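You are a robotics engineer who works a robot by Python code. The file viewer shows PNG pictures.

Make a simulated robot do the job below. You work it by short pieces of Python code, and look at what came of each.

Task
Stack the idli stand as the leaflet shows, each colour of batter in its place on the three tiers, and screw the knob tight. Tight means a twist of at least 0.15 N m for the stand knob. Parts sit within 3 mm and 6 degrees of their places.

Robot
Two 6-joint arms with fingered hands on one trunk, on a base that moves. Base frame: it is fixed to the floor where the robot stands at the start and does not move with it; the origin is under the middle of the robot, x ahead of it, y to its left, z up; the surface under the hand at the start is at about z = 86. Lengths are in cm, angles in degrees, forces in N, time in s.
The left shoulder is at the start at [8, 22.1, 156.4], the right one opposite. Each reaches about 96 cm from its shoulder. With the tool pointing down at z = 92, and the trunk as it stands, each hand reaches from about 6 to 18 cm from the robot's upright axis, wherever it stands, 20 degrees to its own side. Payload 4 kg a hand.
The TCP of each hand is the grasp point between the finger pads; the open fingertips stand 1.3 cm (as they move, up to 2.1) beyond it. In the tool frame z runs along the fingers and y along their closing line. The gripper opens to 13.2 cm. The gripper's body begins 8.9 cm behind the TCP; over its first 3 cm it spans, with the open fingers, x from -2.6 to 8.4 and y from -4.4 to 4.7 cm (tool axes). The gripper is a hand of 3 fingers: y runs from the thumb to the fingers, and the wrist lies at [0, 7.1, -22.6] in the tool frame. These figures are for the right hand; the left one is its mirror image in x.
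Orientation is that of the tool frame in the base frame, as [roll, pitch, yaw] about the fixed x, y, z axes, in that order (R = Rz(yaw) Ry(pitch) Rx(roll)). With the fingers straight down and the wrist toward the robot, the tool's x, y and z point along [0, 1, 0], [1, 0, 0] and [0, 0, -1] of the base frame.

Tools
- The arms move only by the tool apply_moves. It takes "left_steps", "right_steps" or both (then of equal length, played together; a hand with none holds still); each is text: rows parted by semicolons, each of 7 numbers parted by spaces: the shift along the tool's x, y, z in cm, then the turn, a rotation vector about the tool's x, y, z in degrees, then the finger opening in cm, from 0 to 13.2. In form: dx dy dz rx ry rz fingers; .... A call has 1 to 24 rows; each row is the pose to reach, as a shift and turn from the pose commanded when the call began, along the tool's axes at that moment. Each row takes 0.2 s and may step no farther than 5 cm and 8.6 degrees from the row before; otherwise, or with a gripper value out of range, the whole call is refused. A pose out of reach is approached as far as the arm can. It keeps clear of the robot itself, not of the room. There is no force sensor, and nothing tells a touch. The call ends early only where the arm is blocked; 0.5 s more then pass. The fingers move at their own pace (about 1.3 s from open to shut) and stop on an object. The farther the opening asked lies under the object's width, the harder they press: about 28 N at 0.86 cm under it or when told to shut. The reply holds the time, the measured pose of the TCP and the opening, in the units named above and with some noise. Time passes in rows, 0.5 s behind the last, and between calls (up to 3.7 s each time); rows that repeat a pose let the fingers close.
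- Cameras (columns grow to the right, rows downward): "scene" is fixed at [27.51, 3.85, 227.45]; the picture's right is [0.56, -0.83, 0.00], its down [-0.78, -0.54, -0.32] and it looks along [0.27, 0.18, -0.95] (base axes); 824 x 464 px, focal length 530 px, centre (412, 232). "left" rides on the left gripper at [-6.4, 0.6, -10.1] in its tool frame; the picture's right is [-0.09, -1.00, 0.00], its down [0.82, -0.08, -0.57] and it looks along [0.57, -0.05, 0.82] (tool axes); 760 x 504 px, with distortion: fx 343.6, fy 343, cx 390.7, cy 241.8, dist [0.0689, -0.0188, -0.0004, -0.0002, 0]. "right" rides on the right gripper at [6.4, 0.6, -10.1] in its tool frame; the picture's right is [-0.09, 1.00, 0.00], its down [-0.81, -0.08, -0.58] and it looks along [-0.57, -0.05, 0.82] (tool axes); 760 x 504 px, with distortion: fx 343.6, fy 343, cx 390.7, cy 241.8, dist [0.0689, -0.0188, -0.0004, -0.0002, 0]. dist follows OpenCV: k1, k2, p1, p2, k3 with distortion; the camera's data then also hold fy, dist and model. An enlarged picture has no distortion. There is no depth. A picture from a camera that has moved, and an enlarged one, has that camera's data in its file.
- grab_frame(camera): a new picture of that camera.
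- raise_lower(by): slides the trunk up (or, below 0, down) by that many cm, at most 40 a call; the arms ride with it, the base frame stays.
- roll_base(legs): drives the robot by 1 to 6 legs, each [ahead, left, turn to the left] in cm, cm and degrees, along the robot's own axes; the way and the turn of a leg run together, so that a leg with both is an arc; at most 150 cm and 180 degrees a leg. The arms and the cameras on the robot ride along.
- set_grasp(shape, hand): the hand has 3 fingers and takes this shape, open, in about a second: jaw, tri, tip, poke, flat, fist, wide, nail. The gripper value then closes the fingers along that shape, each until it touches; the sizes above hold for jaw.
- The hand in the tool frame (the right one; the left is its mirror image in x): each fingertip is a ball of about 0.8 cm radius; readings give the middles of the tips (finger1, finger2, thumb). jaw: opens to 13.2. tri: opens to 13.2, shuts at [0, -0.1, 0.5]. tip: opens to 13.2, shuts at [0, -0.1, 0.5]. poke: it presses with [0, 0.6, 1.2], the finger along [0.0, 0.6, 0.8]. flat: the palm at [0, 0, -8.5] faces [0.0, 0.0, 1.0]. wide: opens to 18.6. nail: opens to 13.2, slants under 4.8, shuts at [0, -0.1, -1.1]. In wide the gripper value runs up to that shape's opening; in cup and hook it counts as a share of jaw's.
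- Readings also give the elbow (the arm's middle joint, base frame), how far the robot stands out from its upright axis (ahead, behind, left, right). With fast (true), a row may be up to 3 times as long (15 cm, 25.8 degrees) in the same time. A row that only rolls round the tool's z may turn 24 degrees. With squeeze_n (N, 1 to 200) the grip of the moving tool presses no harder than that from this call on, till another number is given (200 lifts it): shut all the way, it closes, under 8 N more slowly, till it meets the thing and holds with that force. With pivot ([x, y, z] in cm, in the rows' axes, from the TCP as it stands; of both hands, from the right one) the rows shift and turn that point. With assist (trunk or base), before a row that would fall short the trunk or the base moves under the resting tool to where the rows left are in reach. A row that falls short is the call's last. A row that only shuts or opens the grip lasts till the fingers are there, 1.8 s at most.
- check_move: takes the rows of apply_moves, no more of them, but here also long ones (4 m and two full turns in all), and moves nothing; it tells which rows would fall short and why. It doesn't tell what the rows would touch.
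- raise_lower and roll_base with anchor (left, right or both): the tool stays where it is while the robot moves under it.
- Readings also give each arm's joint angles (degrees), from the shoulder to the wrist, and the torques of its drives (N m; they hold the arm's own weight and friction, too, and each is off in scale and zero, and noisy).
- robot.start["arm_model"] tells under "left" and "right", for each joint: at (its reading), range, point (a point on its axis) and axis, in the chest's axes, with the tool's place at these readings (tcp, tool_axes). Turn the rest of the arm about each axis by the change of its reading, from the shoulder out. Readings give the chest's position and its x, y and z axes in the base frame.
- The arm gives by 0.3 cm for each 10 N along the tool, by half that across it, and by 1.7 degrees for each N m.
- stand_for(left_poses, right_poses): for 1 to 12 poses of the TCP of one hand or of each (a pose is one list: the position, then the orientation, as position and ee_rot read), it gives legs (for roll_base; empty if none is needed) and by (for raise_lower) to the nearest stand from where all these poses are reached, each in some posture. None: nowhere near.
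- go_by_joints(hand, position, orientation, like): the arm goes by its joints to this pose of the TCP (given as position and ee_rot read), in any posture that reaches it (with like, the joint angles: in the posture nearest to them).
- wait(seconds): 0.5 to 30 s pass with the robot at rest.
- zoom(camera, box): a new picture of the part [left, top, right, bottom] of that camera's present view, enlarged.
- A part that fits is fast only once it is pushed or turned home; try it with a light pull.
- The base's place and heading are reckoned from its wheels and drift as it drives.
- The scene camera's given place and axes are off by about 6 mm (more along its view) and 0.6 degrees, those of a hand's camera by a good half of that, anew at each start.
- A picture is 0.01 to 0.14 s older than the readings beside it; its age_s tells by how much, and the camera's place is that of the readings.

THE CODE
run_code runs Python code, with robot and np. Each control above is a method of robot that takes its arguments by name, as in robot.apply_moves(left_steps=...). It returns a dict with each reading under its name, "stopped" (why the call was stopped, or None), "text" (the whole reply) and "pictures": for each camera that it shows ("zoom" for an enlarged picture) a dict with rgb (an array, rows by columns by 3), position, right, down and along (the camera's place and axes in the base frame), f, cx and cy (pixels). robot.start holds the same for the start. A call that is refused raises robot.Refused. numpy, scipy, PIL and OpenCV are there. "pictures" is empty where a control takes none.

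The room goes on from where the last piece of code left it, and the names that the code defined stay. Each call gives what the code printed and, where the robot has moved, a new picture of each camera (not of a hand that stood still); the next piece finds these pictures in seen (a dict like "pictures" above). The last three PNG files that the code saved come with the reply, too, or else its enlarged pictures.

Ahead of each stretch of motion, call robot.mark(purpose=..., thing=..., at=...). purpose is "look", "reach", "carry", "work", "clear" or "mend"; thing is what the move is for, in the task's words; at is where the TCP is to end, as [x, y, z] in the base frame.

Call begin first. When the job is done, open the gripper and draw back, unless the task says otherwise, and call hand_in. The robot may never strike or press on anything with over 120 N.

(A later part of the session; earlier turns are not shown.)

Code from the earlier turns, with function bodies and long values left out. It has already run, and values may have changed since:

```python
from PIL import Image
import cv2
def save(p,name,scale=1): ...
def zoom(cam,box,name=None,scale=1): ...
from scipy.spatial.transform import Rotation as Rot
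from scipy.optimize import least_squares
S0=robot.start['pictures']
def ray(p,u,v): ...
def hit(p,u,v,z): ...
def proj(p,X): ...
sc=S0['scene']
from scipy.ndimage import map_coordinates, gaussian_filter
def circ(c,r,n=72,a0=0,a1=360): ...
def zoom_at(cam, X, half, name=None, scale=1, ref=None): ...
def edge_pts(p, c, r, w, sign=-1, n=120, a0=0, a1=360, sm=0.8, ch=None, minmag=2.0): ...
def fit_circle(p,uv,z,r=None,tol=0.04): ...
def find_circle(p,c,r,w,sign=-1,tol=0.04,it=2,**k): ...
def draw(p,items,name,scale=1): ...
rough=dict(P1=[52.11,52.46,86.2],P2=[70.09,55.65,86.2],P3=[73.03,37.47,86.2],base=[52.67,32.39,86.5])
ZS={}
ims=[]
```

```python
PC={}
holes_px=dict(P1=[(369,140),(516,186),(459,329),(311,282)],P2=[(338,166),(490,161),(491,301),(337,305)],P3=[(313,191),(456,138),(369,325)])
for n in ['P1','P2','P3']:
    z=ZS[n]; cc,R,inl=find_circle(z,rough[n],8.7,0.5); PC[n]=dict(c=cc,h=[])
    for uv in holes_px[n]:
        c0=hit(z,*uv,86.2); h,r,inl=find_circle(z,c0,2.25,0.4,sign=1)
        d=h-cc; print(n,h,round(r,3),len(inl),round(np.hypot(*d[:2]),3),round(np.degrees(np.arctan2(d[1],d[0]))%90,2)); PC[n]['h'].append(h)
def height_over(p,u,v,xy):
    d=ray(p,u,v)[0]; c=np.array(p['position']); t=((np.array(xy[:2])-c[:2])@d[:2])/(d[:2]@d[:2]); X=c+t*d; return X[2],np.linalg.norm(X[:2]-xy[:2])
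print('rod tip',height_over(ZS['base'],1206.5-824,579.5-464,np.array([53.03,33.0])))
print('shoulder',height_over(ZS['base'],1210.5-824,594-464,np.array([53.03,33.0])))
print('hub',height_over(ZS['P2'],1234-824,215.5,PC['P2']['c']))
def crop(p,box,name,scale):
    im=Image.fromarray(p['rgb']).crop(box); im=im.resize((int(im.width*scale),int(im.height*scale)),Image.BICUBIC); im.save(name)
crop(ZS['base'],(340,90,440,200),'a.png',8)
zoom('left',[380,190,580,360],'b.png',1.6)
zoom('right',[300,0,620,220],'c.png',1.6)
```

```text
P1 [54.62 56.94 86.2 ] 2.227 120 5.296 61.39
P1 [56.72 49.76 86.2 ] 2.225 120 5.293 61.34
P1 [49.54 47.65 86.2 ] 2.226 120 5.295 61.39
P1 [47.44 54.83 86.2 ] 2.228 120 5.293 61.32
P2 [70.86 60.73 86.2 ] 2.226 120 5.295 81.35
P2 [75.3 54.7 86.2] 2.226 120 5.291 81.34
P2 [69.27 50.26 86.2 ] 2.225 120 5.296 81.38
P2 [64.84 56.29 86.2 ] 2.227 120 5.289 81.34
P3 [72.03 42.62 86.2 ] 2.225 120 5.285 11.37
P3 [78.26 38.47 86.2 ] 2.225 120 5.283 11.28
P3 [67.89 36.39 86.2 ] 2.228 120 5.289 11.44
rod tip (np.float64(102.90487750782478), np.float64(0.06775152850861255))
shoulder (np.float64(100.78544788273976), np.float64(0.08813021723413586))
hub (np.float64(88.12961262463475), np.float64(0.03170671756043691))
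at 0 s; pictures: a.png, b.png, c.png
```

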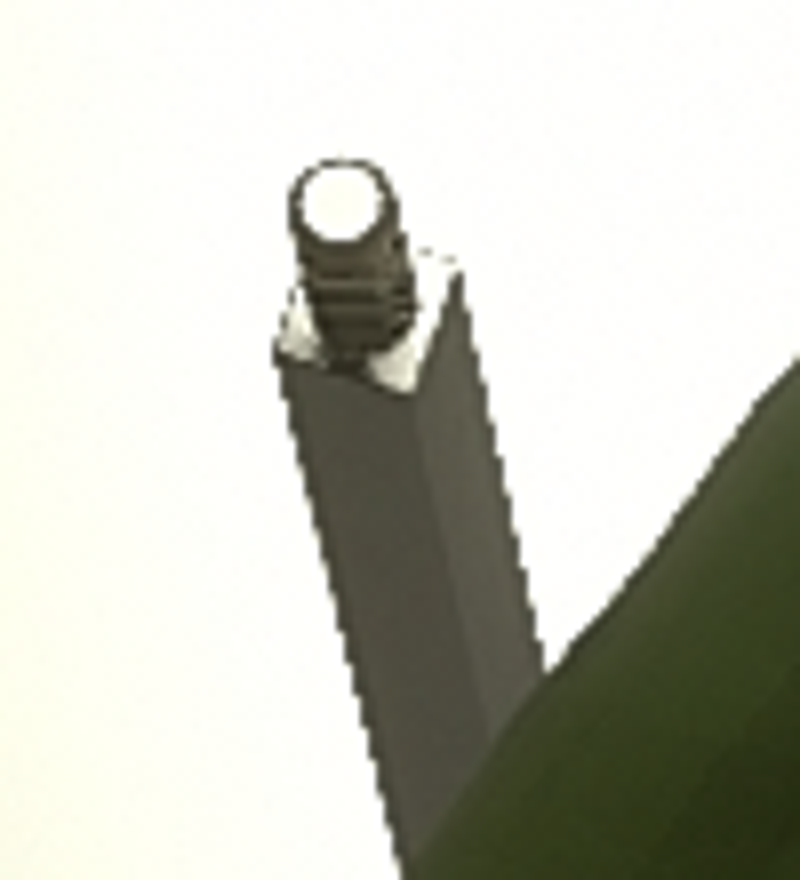

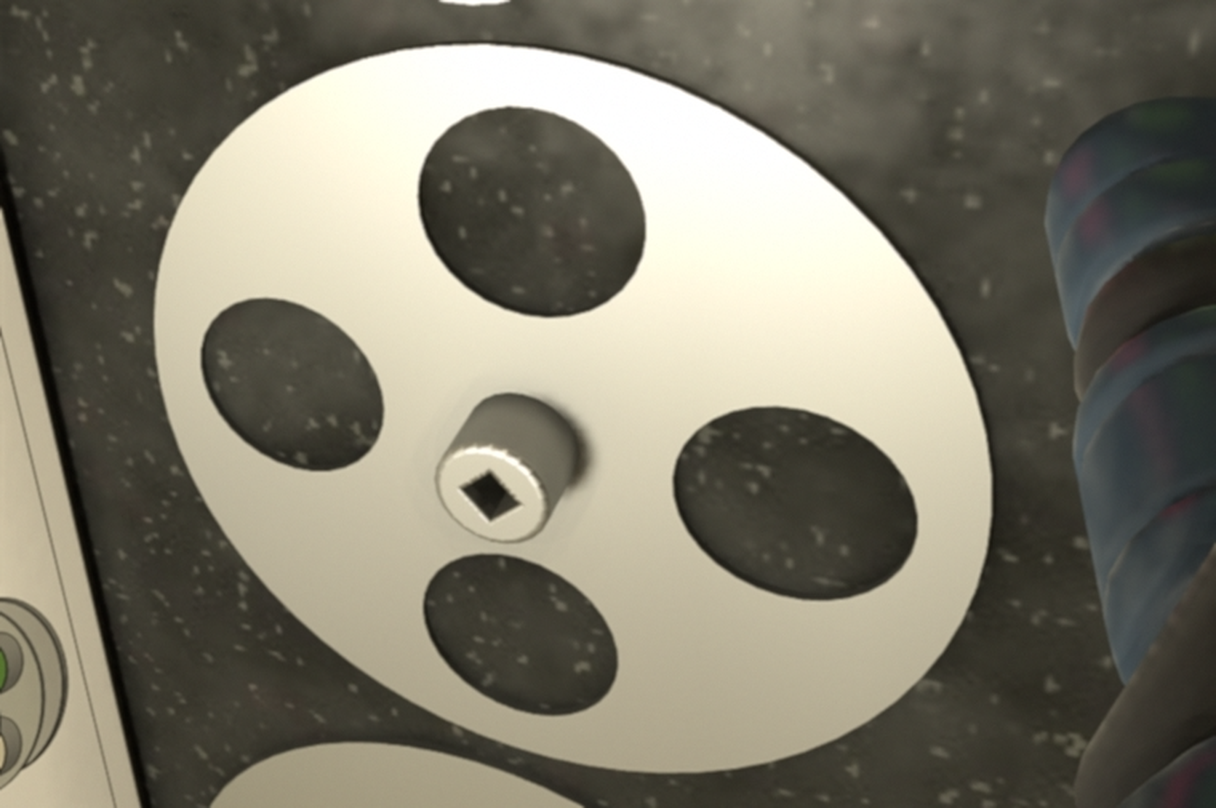

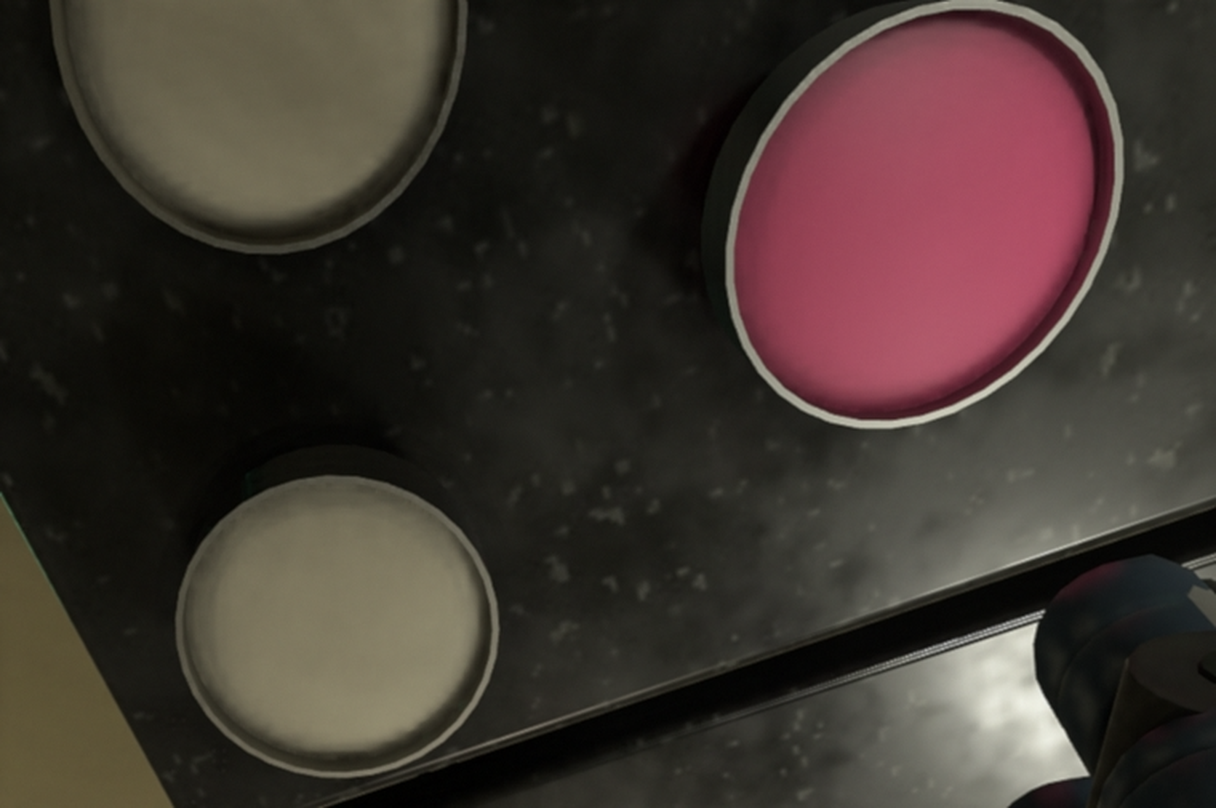

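```python
cups0=dict(g1=[89.66,68.28],g2=[86.53,14.02],g3=[78.35,16.5],g4=[70.49,17.7],p1=[84.14,21.8],p2=[77.9,9.42],p3=[65.02,7.82],w1=[99.65,15.62],w2=[59.6,20.61],w3=[56.25,10.1],w4=[56.32,1.14])
ims=[];CS={}
for n,c in cups0.items():
    z=zoom_at('scene',c+[89],39,ref=sc); ZS[n]=z
    try:
        cc,R,inl=find_circle(z,c+[89],2.7,0.55,minmag=1); print(n,cc,round(R,3),len(inl)); CS[n]=cc
    except Exception as e: print(n,e); continue
    im=draw(z,[(inl,(255,0,0))],None); u,v=proj(z,cc).astype(int); ims.append(cv2.getRectSubPix(im,(200,200),(float(u),float(v))))
for n,c in dict(s1=[82.66,66.42],s2=[105.63,18.82],s3=[63.41,15.06],knob=[53.03,18.12]).items():
    z=zoom_at('scene',c+[89],39,ref=sc); ZS[n]=z
    cc,R,inl=find_circle(z,c+[89],1.1 if n!='knob' else 1.4,0.45,minmag=1); print(n,cc,round(R,3),len(inl)); CS[n]=cc
    if n!='knob':
        c2,R2,inl2=find_circle(z,cc,0.62,0.2,sign=1,minmag=1); print('  bore',c2,round(R2,3),len(inl2))
    im=draw(z,[(inl,(255,0,0))],None); u,v=proj(z,cc).astype(int); ims.append(cv2.getRectSubPix(im,(200,200),(float(u),float(v))))
def sheet(ims,cols,name,scale=1):
    ims=list(ims)
    while len(ims)%cols: ims.append(np.zeros_like(ims[0]))
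    save(np.vstack([np.hstack(ims[i:i+cols]) for i in range(0,len(ims),cols)]),name,scale)
sheet(ims,5,'a.png',1.6)
```

```text
g1 [89.78 67.97 89.  ] 2.659 105
g2 [86.39 13.9  89.  ] 2.655 120
g3 [78.22 16.99 89.  ] 2.659 86
g4 [70.46 17.59 89.  ] 2.658 120
p1 [84.12 22.15 89.  ] 2.644 79
p2 [77.5   9.19 89.  ] 2.655 79
p3 [64.81  7.71 89.  ] 2.387 26
w1 [99.91 15.57 89.  ] 2.643 119
w2 [59.41 20.77 89.  ] 2.662 116
w3 [56.26  9.96 89.  ] 2.652 119
w4 [56.45  1.53 89.  ] 2.641 58
s1 [82.53 66.03 89.  ] 1.055 120
  bore [82.53 66.03 89.  ] 0.615 120
s2 [105.55  18.78  89.  ] 1.05 120
  bore [105.55  18.77  89.  ] 0.616 120
s3 [63.15 14.85 89.  ] 1.051 120
  bore [63.15 14.85 89.  ] 0.609 120
knob [53.05 18.08 89.  ] 1.407 120
at 0 s; pictures: a.png
```

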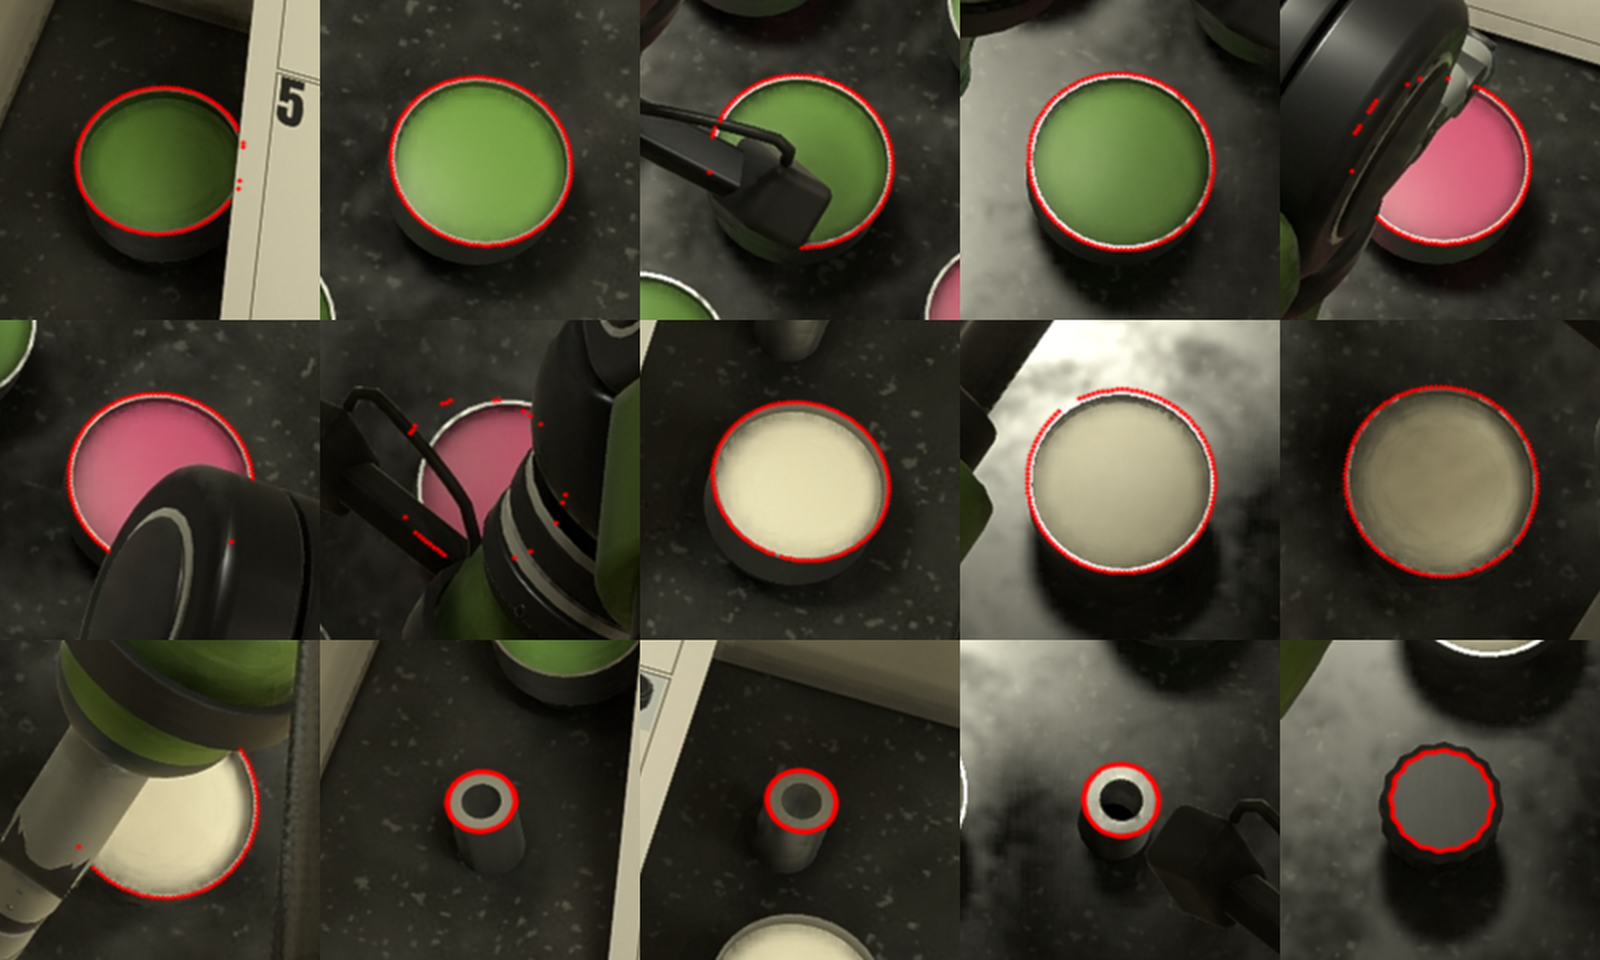

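```python
def sized(p,c,r,Rtrue):
    # slide a fitted horizontal circle along the line of sight till it has its known radius
    o=np.array(p['position']); return o+(np.array(c)-o)*Rtrue/r
L0=S0['left'];R0=S0['right']
res={}
ims=[]
for cam,p,items in [('left',L0,dict(P3=((470,275),86.2,8.69),P2=((460,400),86.2,8.69),g4=((573,52),89,2.65),g3=((441,30),89,2.65),p1=((356,96),89,2.65),p4=((449,153),89,2.65))),('right',R0,dict(p3=((545,58),89,2.65),w4=((386,171),89,2.65),w3=((364,14),89,2.65)))]:
    for n,(uv,zz,Rt) in items.items():
        c0=hit(p,*uv,zz)
        z=zoom_at(cam,c0,100 if n[0]=='P' else 70,ref=p)
        cc,R,inl=find_circle(z,c0,Rt,0.9 if n[0]=='P' else 0.5,minmag=1,tol=0.03,it=3)
        X=sized(z,cc,R,Rt); res[cam,n]=X
        ref=PC[n]['c'] if n in PC else CS.get(n)
        print(cam,n,cc,round(R,3),len(inl),'->',X, None if ref is None else X-ref)
        ims.append(draw(z,[(inl,(255,0,0))],None))
sheet(ims,3,'a.png',0.7)
```

```text
left P3 [72.88 37.55 86.2 ] 8.726 114 -> [72.86 37.46 86.31] [-0.22  0.02  0.11]
left P2 [69.82 55.72 86.2 ] 8.806 75 -> [69.81 55.19 86.55] [-0.26 -0.3   0.35]
left g4 [70.19 17.65 89.  ] 2.671 106 -> [70.18 17.64 89.18] [-0.28  0.05  0.18]
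left g3 [78.01 17.04 89.  ] 2.666 80 -> [77.96 17.03 89.14] [-0.26  0.04  0.14]
left p1 [83.95 22.25 89.  ] 2.669 120 -> [83.84 22.2  89.17] [-0.27  0.05  0.17]
left p4 [75.82 24.58 89.  ] 2.676 120 -> [75.75 24.5  89.23] None
right p3 [64.61  6.53 89.  ] 2.63 108 -> [64.67  6.51 88.85] [-0.14 -1.2  -0.15]
right w4 [56.07  1.33 89.  ] 2.636 120 -> [56.06  1.28 88.89] [-0.39 -0.24 -0.11]
right w3 [55.92  9.7  89.  ] 2.623 65 -> [55.91  9.69 88.8 ] [-0.35 -0.27 -0.2 ]
at 0 s; pictures: a.png
```

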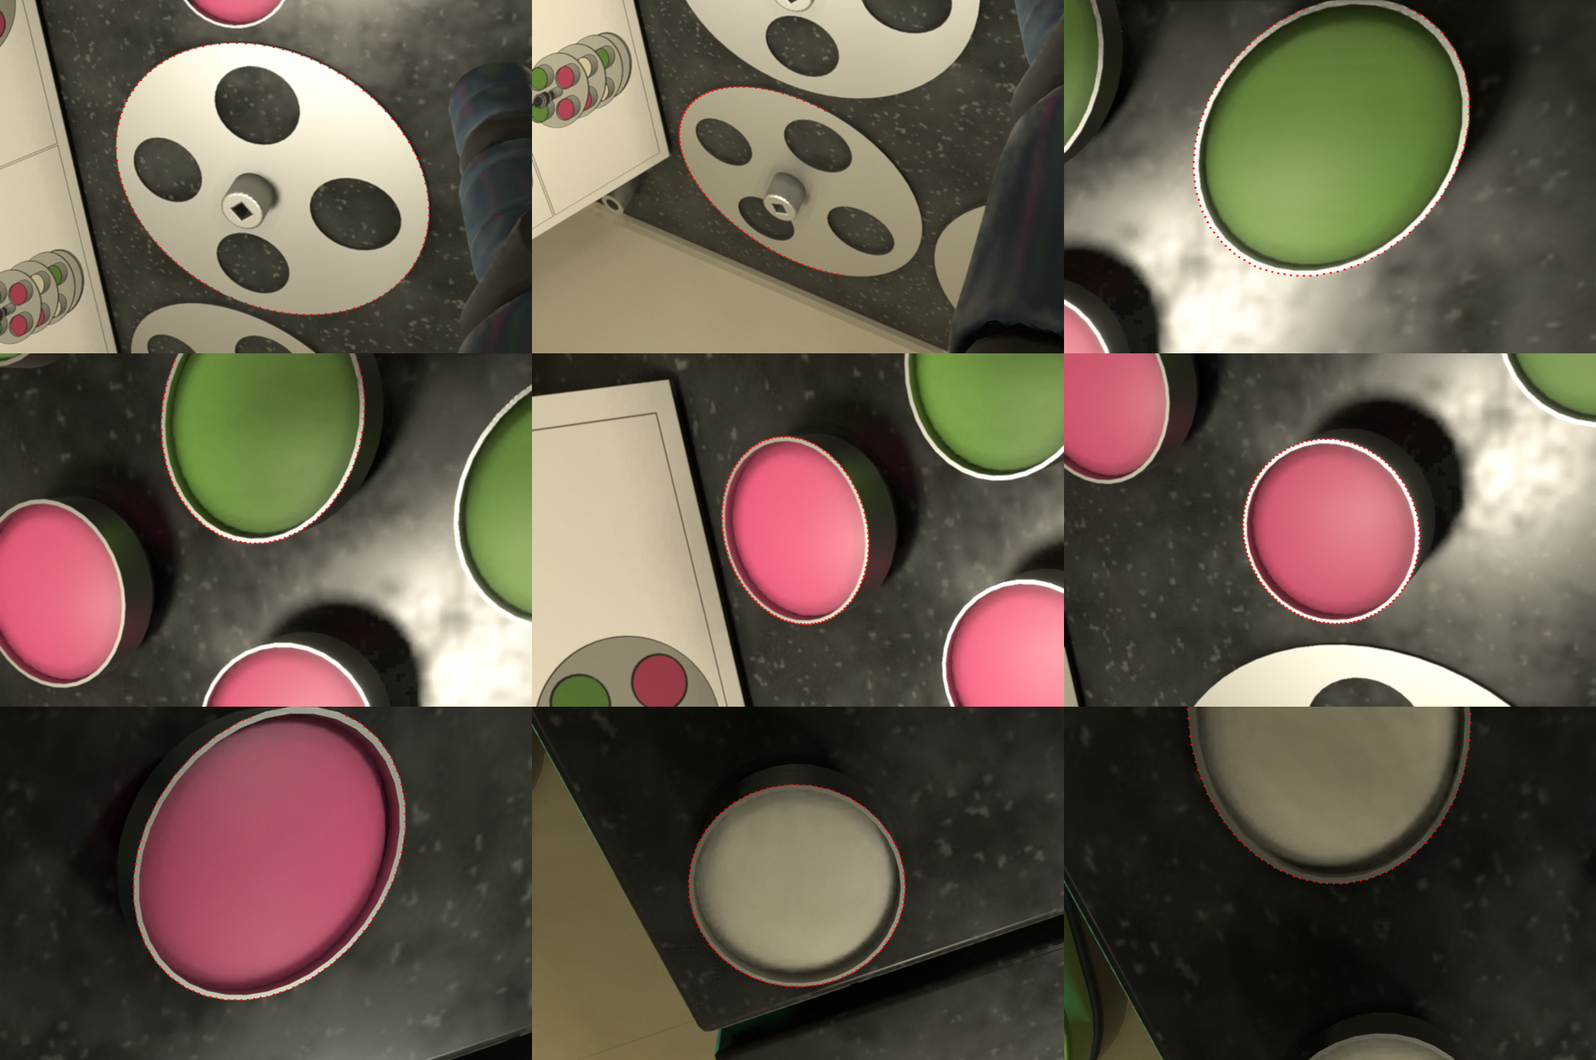

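```python
z=zoom('scene',[250,0,620,210]); 
k=824/1236
def H(u,v,zz): return hit(z,u*k,v*k,zz)
BL=H(358,494,86); BR=H(810,627,86); print(BL,BR,np.linalg.norm(BL-BR))
e=(BL-BR)/np.linalg.norm(BL-BR); ang=np.degrees(np.arctan2(-e[0],e[1])); print('leaflet heading',ang)
for nm,(u,v),B in [('TL',(392,176),BL),('TR',(911,318),BR)]:
    d=ray(z,u*k,v*k)[0]; o=np.array(z['position']); t=((B-o)@e)/(d@e); X=o+t*d; print(nm,X,np.linalg.norm(X-B))
    for zz in (104,106,108,110,112): X=H(u,v,zz); print('   ',zz,X,round(np.linalg.norm(X-B),2),round((X-B)@e,2))
cBL=H(313,284,86); cL=H(140,692,86); cBR=H(992,477,86)
print(cBL,cL,cBR,np.degrees(np.arctan2(*(cBL-cL)[1::-1])))
TH=16.5
def Rz(a): return Rot.from_euler('z',a,degrees=True).as_matrix()
def toC(X): return Rz(-TH)@np.array(X,float)
def fromC(X): return Rz(TH)@np.array(X,float)
CS['p3']=np.array([65.0,6.75,89]); CS['p4']=np.array([76.05,24.5,89])
for n in PC: print(n,toC(PC[n]['c']))
print('base',toC([53.03,33,86.5]))
for n in CS: print(n,toC(CS[n]))
print('BL',toC(BL),'BR',toC(BR),'corner',toC(cBL),toC(cL),toC(cBR),'front',toC([34.22,58.06,86]),toC([52.72,-4.34,86]))
for (u,v) in [(960,162),(400,12),(975,120),(1015,5)]:
    d=toC(ray(z,u*k,v*k)[0]); o=toC(z['position']); t=(112.6-o[0])/d[0]; print('on back wall',o+t*d)
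AM=robot.start['arm_model']
def fk_chest(hand,q,pts=False):
    m=AM[hand]; R=np.eye(3); t=np.zeros(3); P=[]
    for i in range(7):
        a=np.array(m['axis'][i],float); p=np.array(m['point'][i],float); P.append(R@p+t)
        if i==2: continue
        Ri=Rot.from_rotvec(a/np.linalg.norm(a)*np.radians(q[i]-m['at'][i])).as_matrix()
        t=t+R@(p-Ri@p); R=R@Ri
    T0=np.array(m['tool_axes'],float).T; U,_,V=np.linalg.svd(T0); T0=U@V
    out=(R@np.array(m['tcp'])+t,R@T0)
    return out+(np.array(P),) if pts else out
for h in ('left','right'):
    p,R,P=fk_chest(h,robot.start[h+'_joint angles'],True); print(h,p,R.T@(P[5]-p),R.T@(P[6]-p), R.T@np.array(AM[h]['axis'][6]))
```

```text
[79.35 59.38 86.  ] [91.23 19.06 86.  ] 42.02819707181262
leaflet heading 16.41717090188965
TL [ 94.01  63.7  111.55] 29.770628326794107
    104 [ 98.34  67.59 104.  ] 27.43 2.51
    106 [ 97.2   66.56 106.  ] 27.75 1.85
    108 [ 96.05  65.53 108.  ] 28.3 1.18
    110 [ 94.9   64.49 110.  ] 29.05 0.52
    112 [ 93.75  63.46 112.  ] 30.0 -0.15
TR [105.88  23.38 111.63] 29.834972203164373
    104 [111.04  24.66 104.  ] 27.35 -0.23
    106 [109.69  24.33 106.  ] 27.72 -0.17
    108 [108.33  23.99 108.  ] 28.3 -0.11
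    110 [106.98  23.65 110.  ] 29.07 -0.05
    112 [105.63  23.31 112.  ] 30.02 0.01
[94.69 75.9  86.  ] [53.34 63.6  86.  ] [113.03  13.23  86.  ] 16.561751306512768
P1 [64.79 35.35 86.2 ]
P2 [82.94 33.31 86.2 ]
P3 [80.7  15.14 86.2 ]
base [60.22 16.58 86.5 ]
g1 [105.39  39.67  89.  ]
g2 [ 86.78 -11.21  89.  ]
g3 [79.82 -5.93 89.  ]
g4 [72.55 -3.15 89.  ]
p1 [86.94 -2.65 89.  ]
p2 [ 76.92 -13.19  89.  ]
p3 [ 64.24 -11.99  89.  ]
w1 [100.21 -13.45  89.  ]
w2 [62.86  3.04 89.  ]
w3 [56.77 -6.43 89.  ]
w4 [ 54.55 -14.57  89.  ]
s1 [97.89 39.87 89.  ]
s2 [106.54 -11.98  89.  ]
s3 [64.77 -3.7  89.  ]
knob [56.    2.27 89.  ]
p4 [79.88  1.89 89.  ]
BL [92.95 34.39 86.  ] BR [92.89 -7.63 86.  ] corner [112.35  45.88  86.  ] [69.21 45.83 86.  ] [112.13 -19.42  86.  ] front [49.3  45.95 86.  ] [ 49.32 -19.13  86.  ]
on back wall [112.6   -7.46 124.45]
on back wall [112.6   34.18 124.71]
on back wall [112.6   -7.48 128.85]
on back wall [112.6   -7.48 139.48]
left [ 72.12  22.   -52.51] [  0.     7.07 -22.56] [ -0.     2.58 -17.2 ] [-0.    0.64 -0.77]
right [ 55.98   3.52 -57.39] [  0.     7.06 -22.56] [  0.     2.57 -17.2 ] [ 0.   -0.64  0.77]
at 0 s; pictures: 046_zoom.png
```

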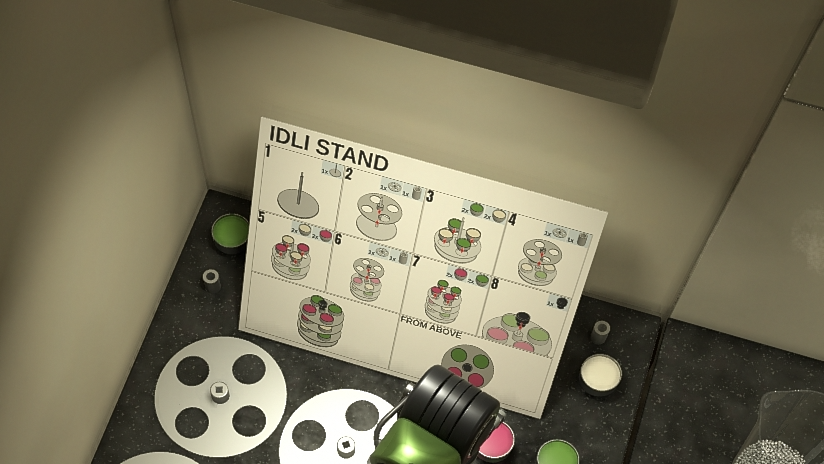

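```python
z=zoom('scene',[60,200,520,464]); 
im=(255*(z['rgb']/255.)**0.6).astype(np.uint8)
zz=dict(z); zz['rgb']=im
items=[]
items.append((proj(z,[fromC([u,45.9,0]) for u in np.arange(-20,60,1.)]),(255,0,0)))
items.append((proj(z,[fromC([49.3,v,0]) for v in np.arange(-30,46,1.)]),(0,255,0)))
items.append((proj(z,[fromC([49.3,45.9,h]) for h in np.arange(0,200,2.)]),(0,0,255)))
draw(zz,items,'a.png',1.7)
z=zoom('scene',[300,380,480,464],'b.png',1.5)
for hh in (20,30,40):
    print(hh,[hit(sc,u,v,hh)[:2] for u,v in [(375,402),(400,411),(440,440),(452,460),(312,462),(345,415)]])
z=zoom('right',[0,0,400,300]); save((255*(z['rgb']/255.)**0.6).astype(np.uint8),'c.png',1.5)
```

```text
20 [array([22.64, 17.24]), array([25.29,  7.73]), array([ 25.31, -10.03]), array([ 22.14, -17.31]), array([-6.92, 23.96]), array([12.64, 23.73])]
30 [array([22.87, 16.6 ]), array([25.4 ,  7.55]), array([25.41, -9.36]), array([ 22.4 , -16.29]), array([-5.26, 22.99]), array([13.36, 22.77])]
40 [array([23.11, 15.95]), array([25.51,  7.36]), array([25.52, -8.69]), array([ 22.66, -15.27]), array([-3.6 , 22.02]), array([14.07, 21.81])]
at 0 s; pictures: a.png, b.png, c.png
```

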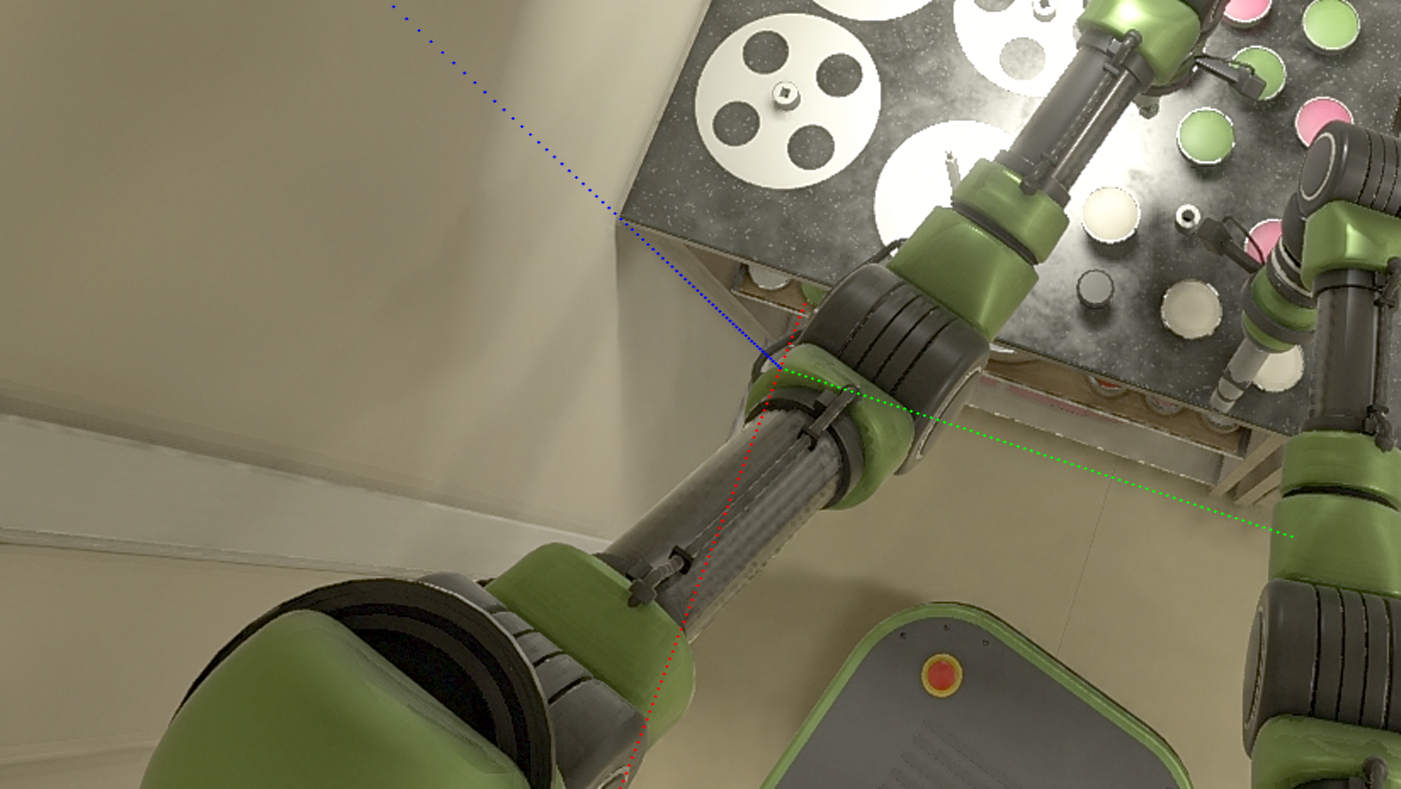

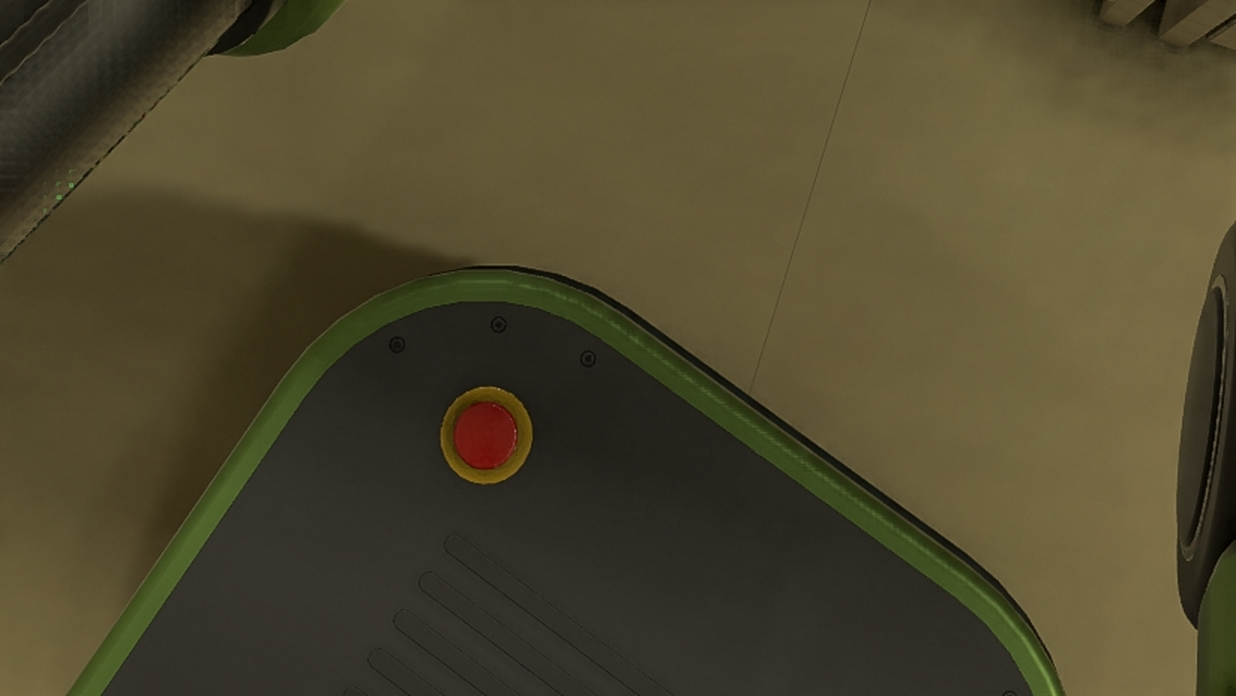

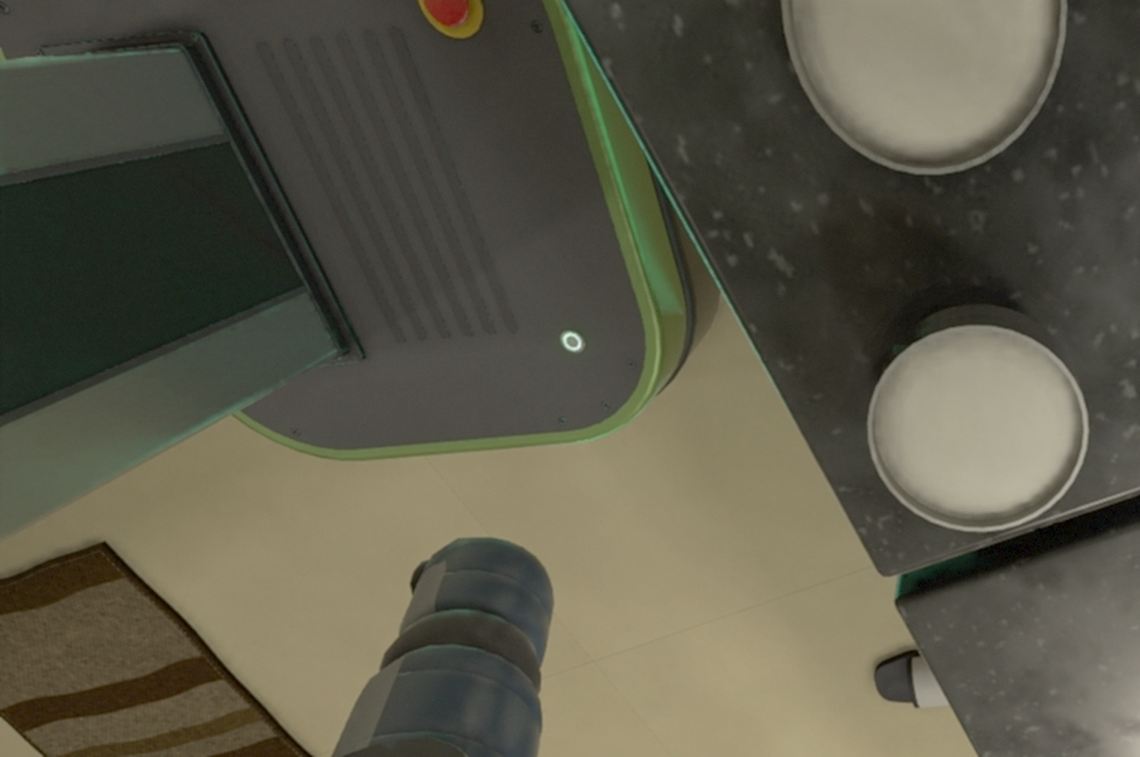

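```python
def Rx(a): return Rot.from_euler('x',a,degrees=True).as_matrix()
def Ry(a): return Rot.from_euler('y',a,degrees=True).as_matrix()
WT=np.array([0,7.07,-22.56]); FT=np.array([0,-0.638,0.770]); FT/=np.linalg.norm(FT)
LIM=np.array([[-107,107],[-66,124],[-1,1],[2,147],[-164,164],[-115,115],[-172,172]])
def ik(hand,p,R,stance):
    # p,R and stance=(x,y,heading,chest z) in one frame; main branch
    x,y,h,zc=stance; Rb=Rz(h); s=1 if hand=='left' else -1
    S=np.array([x,y,zc])+Rb@np.array([8.04,s*22.1+0.0,0.0])
    W=np.array(p)+R@WT; d=Rb.T@(W-S); az=np.degrees(np.arctan2(d[1],d[0])); r=np.hypot(d[0],d[1]); D=np.linalg.norm(d)
    L1,L2=37.69,34.41
    c=(D*D-L1*L1-L2*L2)/(2*L1*L2)
    rel=np.degrees(np.arccos(np.clip(c,-1,1)))
    ph1=np.degrees(np.arctan2(d[2],r)-np.arctan2(L2*np.sin(np.radians(rel)),L1+L2*np.cos(np.radians(rel))))
    q2=ph1+84.2; q4=rel+12.11; e=q2+q4-90.0
    F=Rb@Rz(az)@Ry(-e); f=F.T@R@FT
    q6=-np.degrees(np.arccos(np.clip(f[0],-1,1))); q5=np.degrees(np.arctan2(-f[1],-f[2]))
    G=F@Rx(-q5)@Ry(-q6); xt=G.T@R[:,0]     # tool x is +y of G at q7=0
    q7=-np.degrees(np.arctan2(xt[2],xt[1]))
    q=np.array([s*az,q2,0,q4,s*q5,q6,s*q7])
    E=S+Rb@Rz(az)@(L1*np.array([np.cos(np.radians(ph1)),0,np.sin(np.radians(ph1))]))
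    m=np.minimum(q-LIM[:,0],LIM[:,1]-q); m[2]=99
    return dict(q=q,S=S,E=E,W=W,D=D,margin=min(m.min(),(72.1-D)*5),F=F)
def RofE(e): return Rot.from_euler('xyz',e,degrees=True).as_matrix()
for h in ('left','right'):
    o=ik(h,robot.start[h+'_position'],RofE(robot.start[h+'_ee_rot']),(-0.18,0.04,0,156.38)); print(h,o['q'],robot.start[h+'_joint angles'],o['E'],robot.start[h+'_elbow'])
def Rtool(yaw,tilt=0,roll=0):
    # yaw: heading of the tool's y (thumb -> fingers); tilt about tool y (+: fingers point toward tool +x); roll about tool x
    R=Rz(yaw)@np.array([[0,1,0],[1,0,0],[0,0,-1.]])
    return R@Ry(tilt)@Rx(roll)
print(Rtool(-90,30))
C={n:toC(CS[n]) for n in CS}
for n in PC: C[n]=toC(PC[n]['c'])
C['base']=toC([53.03,33,86.5])
def rng_ok(hand,p,st,tilt=0,mm=5):
    ok=[a for a in range(-180,180,5) if ik(hand,p,Rtool(a,tilt),st)['margin']>mm]
    if not ok: return '-'
    out=[];s=ok[0];pv=s
    for a in ok[1:]+[999]:
        if a!=pv+5: out.append(f'{s}..{pv}'); s=a
        pv=a
    return ' '.join(out)
for zc in (156,148,140,132,124):
    st=(18,6,0,zc); print('--- chest',zc)
    for hand,n,zz in [('right','base',107),('left','base',107),('right','base',91),('left','base',91),('left','P1',88),('left','P2',88),('left','P3',88),('right','w4',89),('right','g2',89),('right','p1',89),('right','w1',89),('left','s1',89)]:
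        p=np.array([*C[n][:2],zz]); o=ik(hand,p,Rtool(-90),st)
        print(hand,n,zz,rng_ok(hand,p,st),' elbow',o['E'])
```

```text
left [  -0.06   37.96    0.     54.01    0.03 -103.01    0.16] [0.0, 36.7, 0.0, 56.6, 0.0, -104.5, 0.0] [ 33.93  22.11 129.16] [33.56, 21.76, 128.2]
right [ -24.6    44.1     0.     33.87   17.08 -114.15   26.48] [-24.9, 42.2, 0.0, 37.6, 17.4, -115.8, 27.4] [ 34.07 -10.06 132.1 ] [33.51, -10.47, 131.13]
[[ 0.87  0.    0.5 ]
 [ 0.   -1.    0.  ]
 [ 0.5   0.   -0.87]]
--- chest 156
right base 107 -180..-150 -120..-50 140..175  elbow [ 33.86 -10.24 119.6 ]
left base 107 -180..-120 85..150 175..175  elbow [ 31.5   25.13 118.83]
right base 91 -180..-145 -125..0 90..175  elbow [ 33.07 -10.83 119.35]
left base 91 -180..-85 45..150 170..175  elbow [ 30.32  25.77 118.63]
left P1 88 -180..-180 -160..-40 60..175  elbow [ 31.35  28.12 118.69]
left P2 88 -165..-110 120..175  elbow [ 55.48  27.14 132.49]
left P3 88 -180..-120 95..155 175..175  elbow [ 53.94  17.88 132.81]
right w4 89 -170..-60 65..175  elbow [ 21.49 -15.22 118.6 ]
right g2 89 -165..-140 150..175  elbow [ 56.45 -17.19 133.76]
right p1 89 -180..-175 -160..-155  elbow [ 56.38 -12.92 133.86]
right w1 89 -  elbow [ 58.33 -18.02 136.65]
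left s1 89 -  elbow [ 58.04  30.19 136.2 ]
--- chest 148
right base 107 -180..-155 -120..-65 155..175  elbow [ 36.28  -8.43 112.55]
left base 107 -180..-140 105..145  elbow [ 34.46  23.52 111.55]
right base 91 -180..-150 -125..-35 120..175  elbow [ 32.74 -11.08 111.25]
left base 91 -180..-105 65..150 175..175  elbow [ 30.1   25.89 110.59]
left P1 88 -180..-180 -160..-65 85..175  elbow [ 30.38  28.12 110.56]
left P2 88 -165..-65 75..175  elbow [ 49.48  27.33 118.5 ]
left P3 88 -180..-70 45..155  elbow [ 49.6   19.47 119.87]
right w4 89 -165..-80 85..170  elbow [ 20.79 -15.08 110.69]
right g2 89 -165..-90 100..175  elbow [ 54.44 -17.12 123.24]
right p1 89 -180..-180 -155..-95 120..175  elbow [ 55.12 -13.06 124.22]
right w1 89 -  elbow [ 59.82 -18.11 131.4 ]
left s1 89 -  elbow [ 59.6   30.3  130.98]
--- chest 140
right base 107 -180..-155 -115..-90 175..175  elbow [ 39.81  -5.79 106.46]
left base 107 -180..-175 140..140  elbow [ 38.84  21.14 105.24]
right base 91 -180..-150 -120..-50 140..175  elbow [ 33.86 -10.24 103.6 ]
left base 91 -180..-120 85..150 175..175  elbow [ 31.5   25.13 102.83]
left P1 88 -155..-85 105..175  elbow [ 31.29  28.12 102.68]
left P2 88 -160..-65 75..170  elbow [ 48.56  27.36 109.79]
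left P3 88 -180..-85 60..155  elbow [ 48.39  19.91 110.78]
right w4 89 -165..-100 105..170  elbow [ 21.96 -15.31 102.54]
right g2 89 -160..-55 65..170  elbow [ 52.43 -17.05 113.11]
right p1 89 -180..-180 -155..-60 85..175  elbow [ 52.78 -13.3  113.59]
right w1 89 -  elbow [ 61.18 -18.19 126.53]
left s1 89 -  elbow [ 61.02  30.39 126.15]
--- chest 132
right base 107 -  elbow [ 44.02  -2.63 101.74]
left base 107 -  elbow [ 44.13  18.26 100.43]
right base 91 -180..-155 -120..-65 155..175  elbow [36.28 -8.43 96.55]
left base 91 -180..-140 105..145  elbow [34.46 23.52 95.55]
left P1 88 -155..-100 120..175  elbow [34.01 28.14 95.16]
left P2 88 -160..-85 95..170  elbow [ 49.51  27.33 102.52]
left P3 88 -180..-105 80..150  elbow [ 49.1   19.65 103.41]
right w4 89 -140..-115 120..150  elbow [ 25.32 -15.96  94.32]
right g2 89 -160..-80 90..170  elbow [ 52.92 -17.06 105.59]
right p1 89 -180..-180 -155..-65 90..175  elbow [ 53.17 -13.26 105.99]
right w1 89 -165..-150 155..170  elbow [ 62.32 -18.26 122.  ]
left s1 89 -160..-125 145..175  elbow [ 62.22  30.47 121.71]
--- chest 124
right base 107 -  elbow [48.29  0.57 98.55]
left base 107 -  elbow [49.49 15.35 97.39]
right base 91 -180..-155 -115..-90 175..175  elbow [39.81 -5.79 90.46]
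left base 91 -180..-175 140..140  elbow [38.84 21.14 89.24]
left P1 88 -150..-125 145..170  elbow [38.45 28.16 88.41]
left P2 88 -160..-100 110..170  elbow [51.63 27.26 96.34]
left P3 88 -175..-120 95..150  elbow [50.92 18.98 97.2 ]
right w4 89 -  elbow [ 31.22 -17.11  86.68]
right g2 89 -160..-95 105..170  elbow [ 54.6  -17.12  99.43]
right p1 89 -150..-85 110..175  elbow [ 54.78 -13.09  99.8 ]
right w1 89 -165..-130 135..170  elbow [ 63.15 -18.31 117.78]
left s1 89 -155..-110 130..175  elbow [ 63.1   30.52 117.58]
at 0 s; pictures: none, as the robot has not moved
```

```python
def tool_cam(hand,p,pos,e):
    R=RofE(e); q=dict(p); q['position']=R.T@(np.array(p['position'])-np.array(pos))
    for k in ('right','down','along'): q[k]=R.T@np.array(p[k])
    return q
tr=tool_cam('right',R0,robot.start['right_position'],robot.start['right_ee_rot'])
tl=tool_cam('left',L0,robot.start['left_position'],robot.start['left_ee_rot'])
np.set_printoptions(precision=3)
for t in (tr,tl): print([t[k] for k in ('position','right','down','along')])
def hitx(t,u,v,x):
    d=ray(t,u,v)[0]; return t['position']+d*(x-t['position'][0])/d[0]
for nm,uv,x in [('f distal',(633,184),2.15),('f mid',(668,256),2.3),('f mid outer',(725,268),2.3),('f mid inner',(610,250),2.3),('thumb joint',(145,322),1.1),('thumb jo',(85,345),1.1),('f low',(690,470),2.3),('f low outer',(720,470),1.6),('f low inner',(540,480),1.6),('th low',(92,490),0.3),('th low in',(248,490),0.3)]:
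    print(nm,hitx(tr,*uv,x))
def sph(c,r,t):
    d=np.array(c)-t['position']; d/=np.linalg.norm(d); a=np.cross(d,[0,0,1.]); a/=np.linalg.norm(a); b=np.cross(d,a)
    return proj(t,[np.array(c)+r*(np.cos(x)*a+np.sin(x)*b) for x in np.linspace(0,6.28,40)])
def bright(p,g=0.6):
    q=dict(p); q['rgb']=(255*(p['rgb']/255.)**g).astype(np.uint8); return q
draw(bright(tr),[(sph(c,0.8,tr),(255,0,0)) for c in robot.start['right_fingertips']],'a.png',2)
draw(bright(tl),[(sph(c,0.8,tl),(255,0,0)) for c in robot.start['left_fingertips']],'b.png',2)
z=zoom('scene',[440,235,560,345]); save(bright(z),'c.png',1.7)
np.set_printoptions(precision=2)
```

```text
[array([ 6.557,  0.555, -9.931]), array([-0.092,  0.996, -0.003]), array([-0.813, -0.077, -0.577]), array([-0.575, -0.051,  0.817])]
[array([ -6.433,   0.691, -10.148]), array([-0.09 , -0.996, -0.001]), array([ 0.815, -0.074, -0.574]), array([ 0.572, -0.052,  0.819])]
f distal [ 2.15   6.174 -1.997]
f mid [ 2.3    5.084 -4.972]
f mid outer [ 2.3    5.7   -5.369]
f mid inner [ 2.3    4.269 -4.693]
thumb joint [ 1.1   -5.397 -4.534]
thumb jo [ 1.1   -6.327 -5.059]
f low [ 2.3    3.204 -8.29 ]
f low outer [ 1.6    3.962 -8.026]
f low inner [ 1.6    1.905 -8.099]
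th low [ 0.3   -4.917 -7.429]
th low in [ 0.3   -2.294 -7.584]
at 0 s; pictures: a.png, b.png, c.png
```

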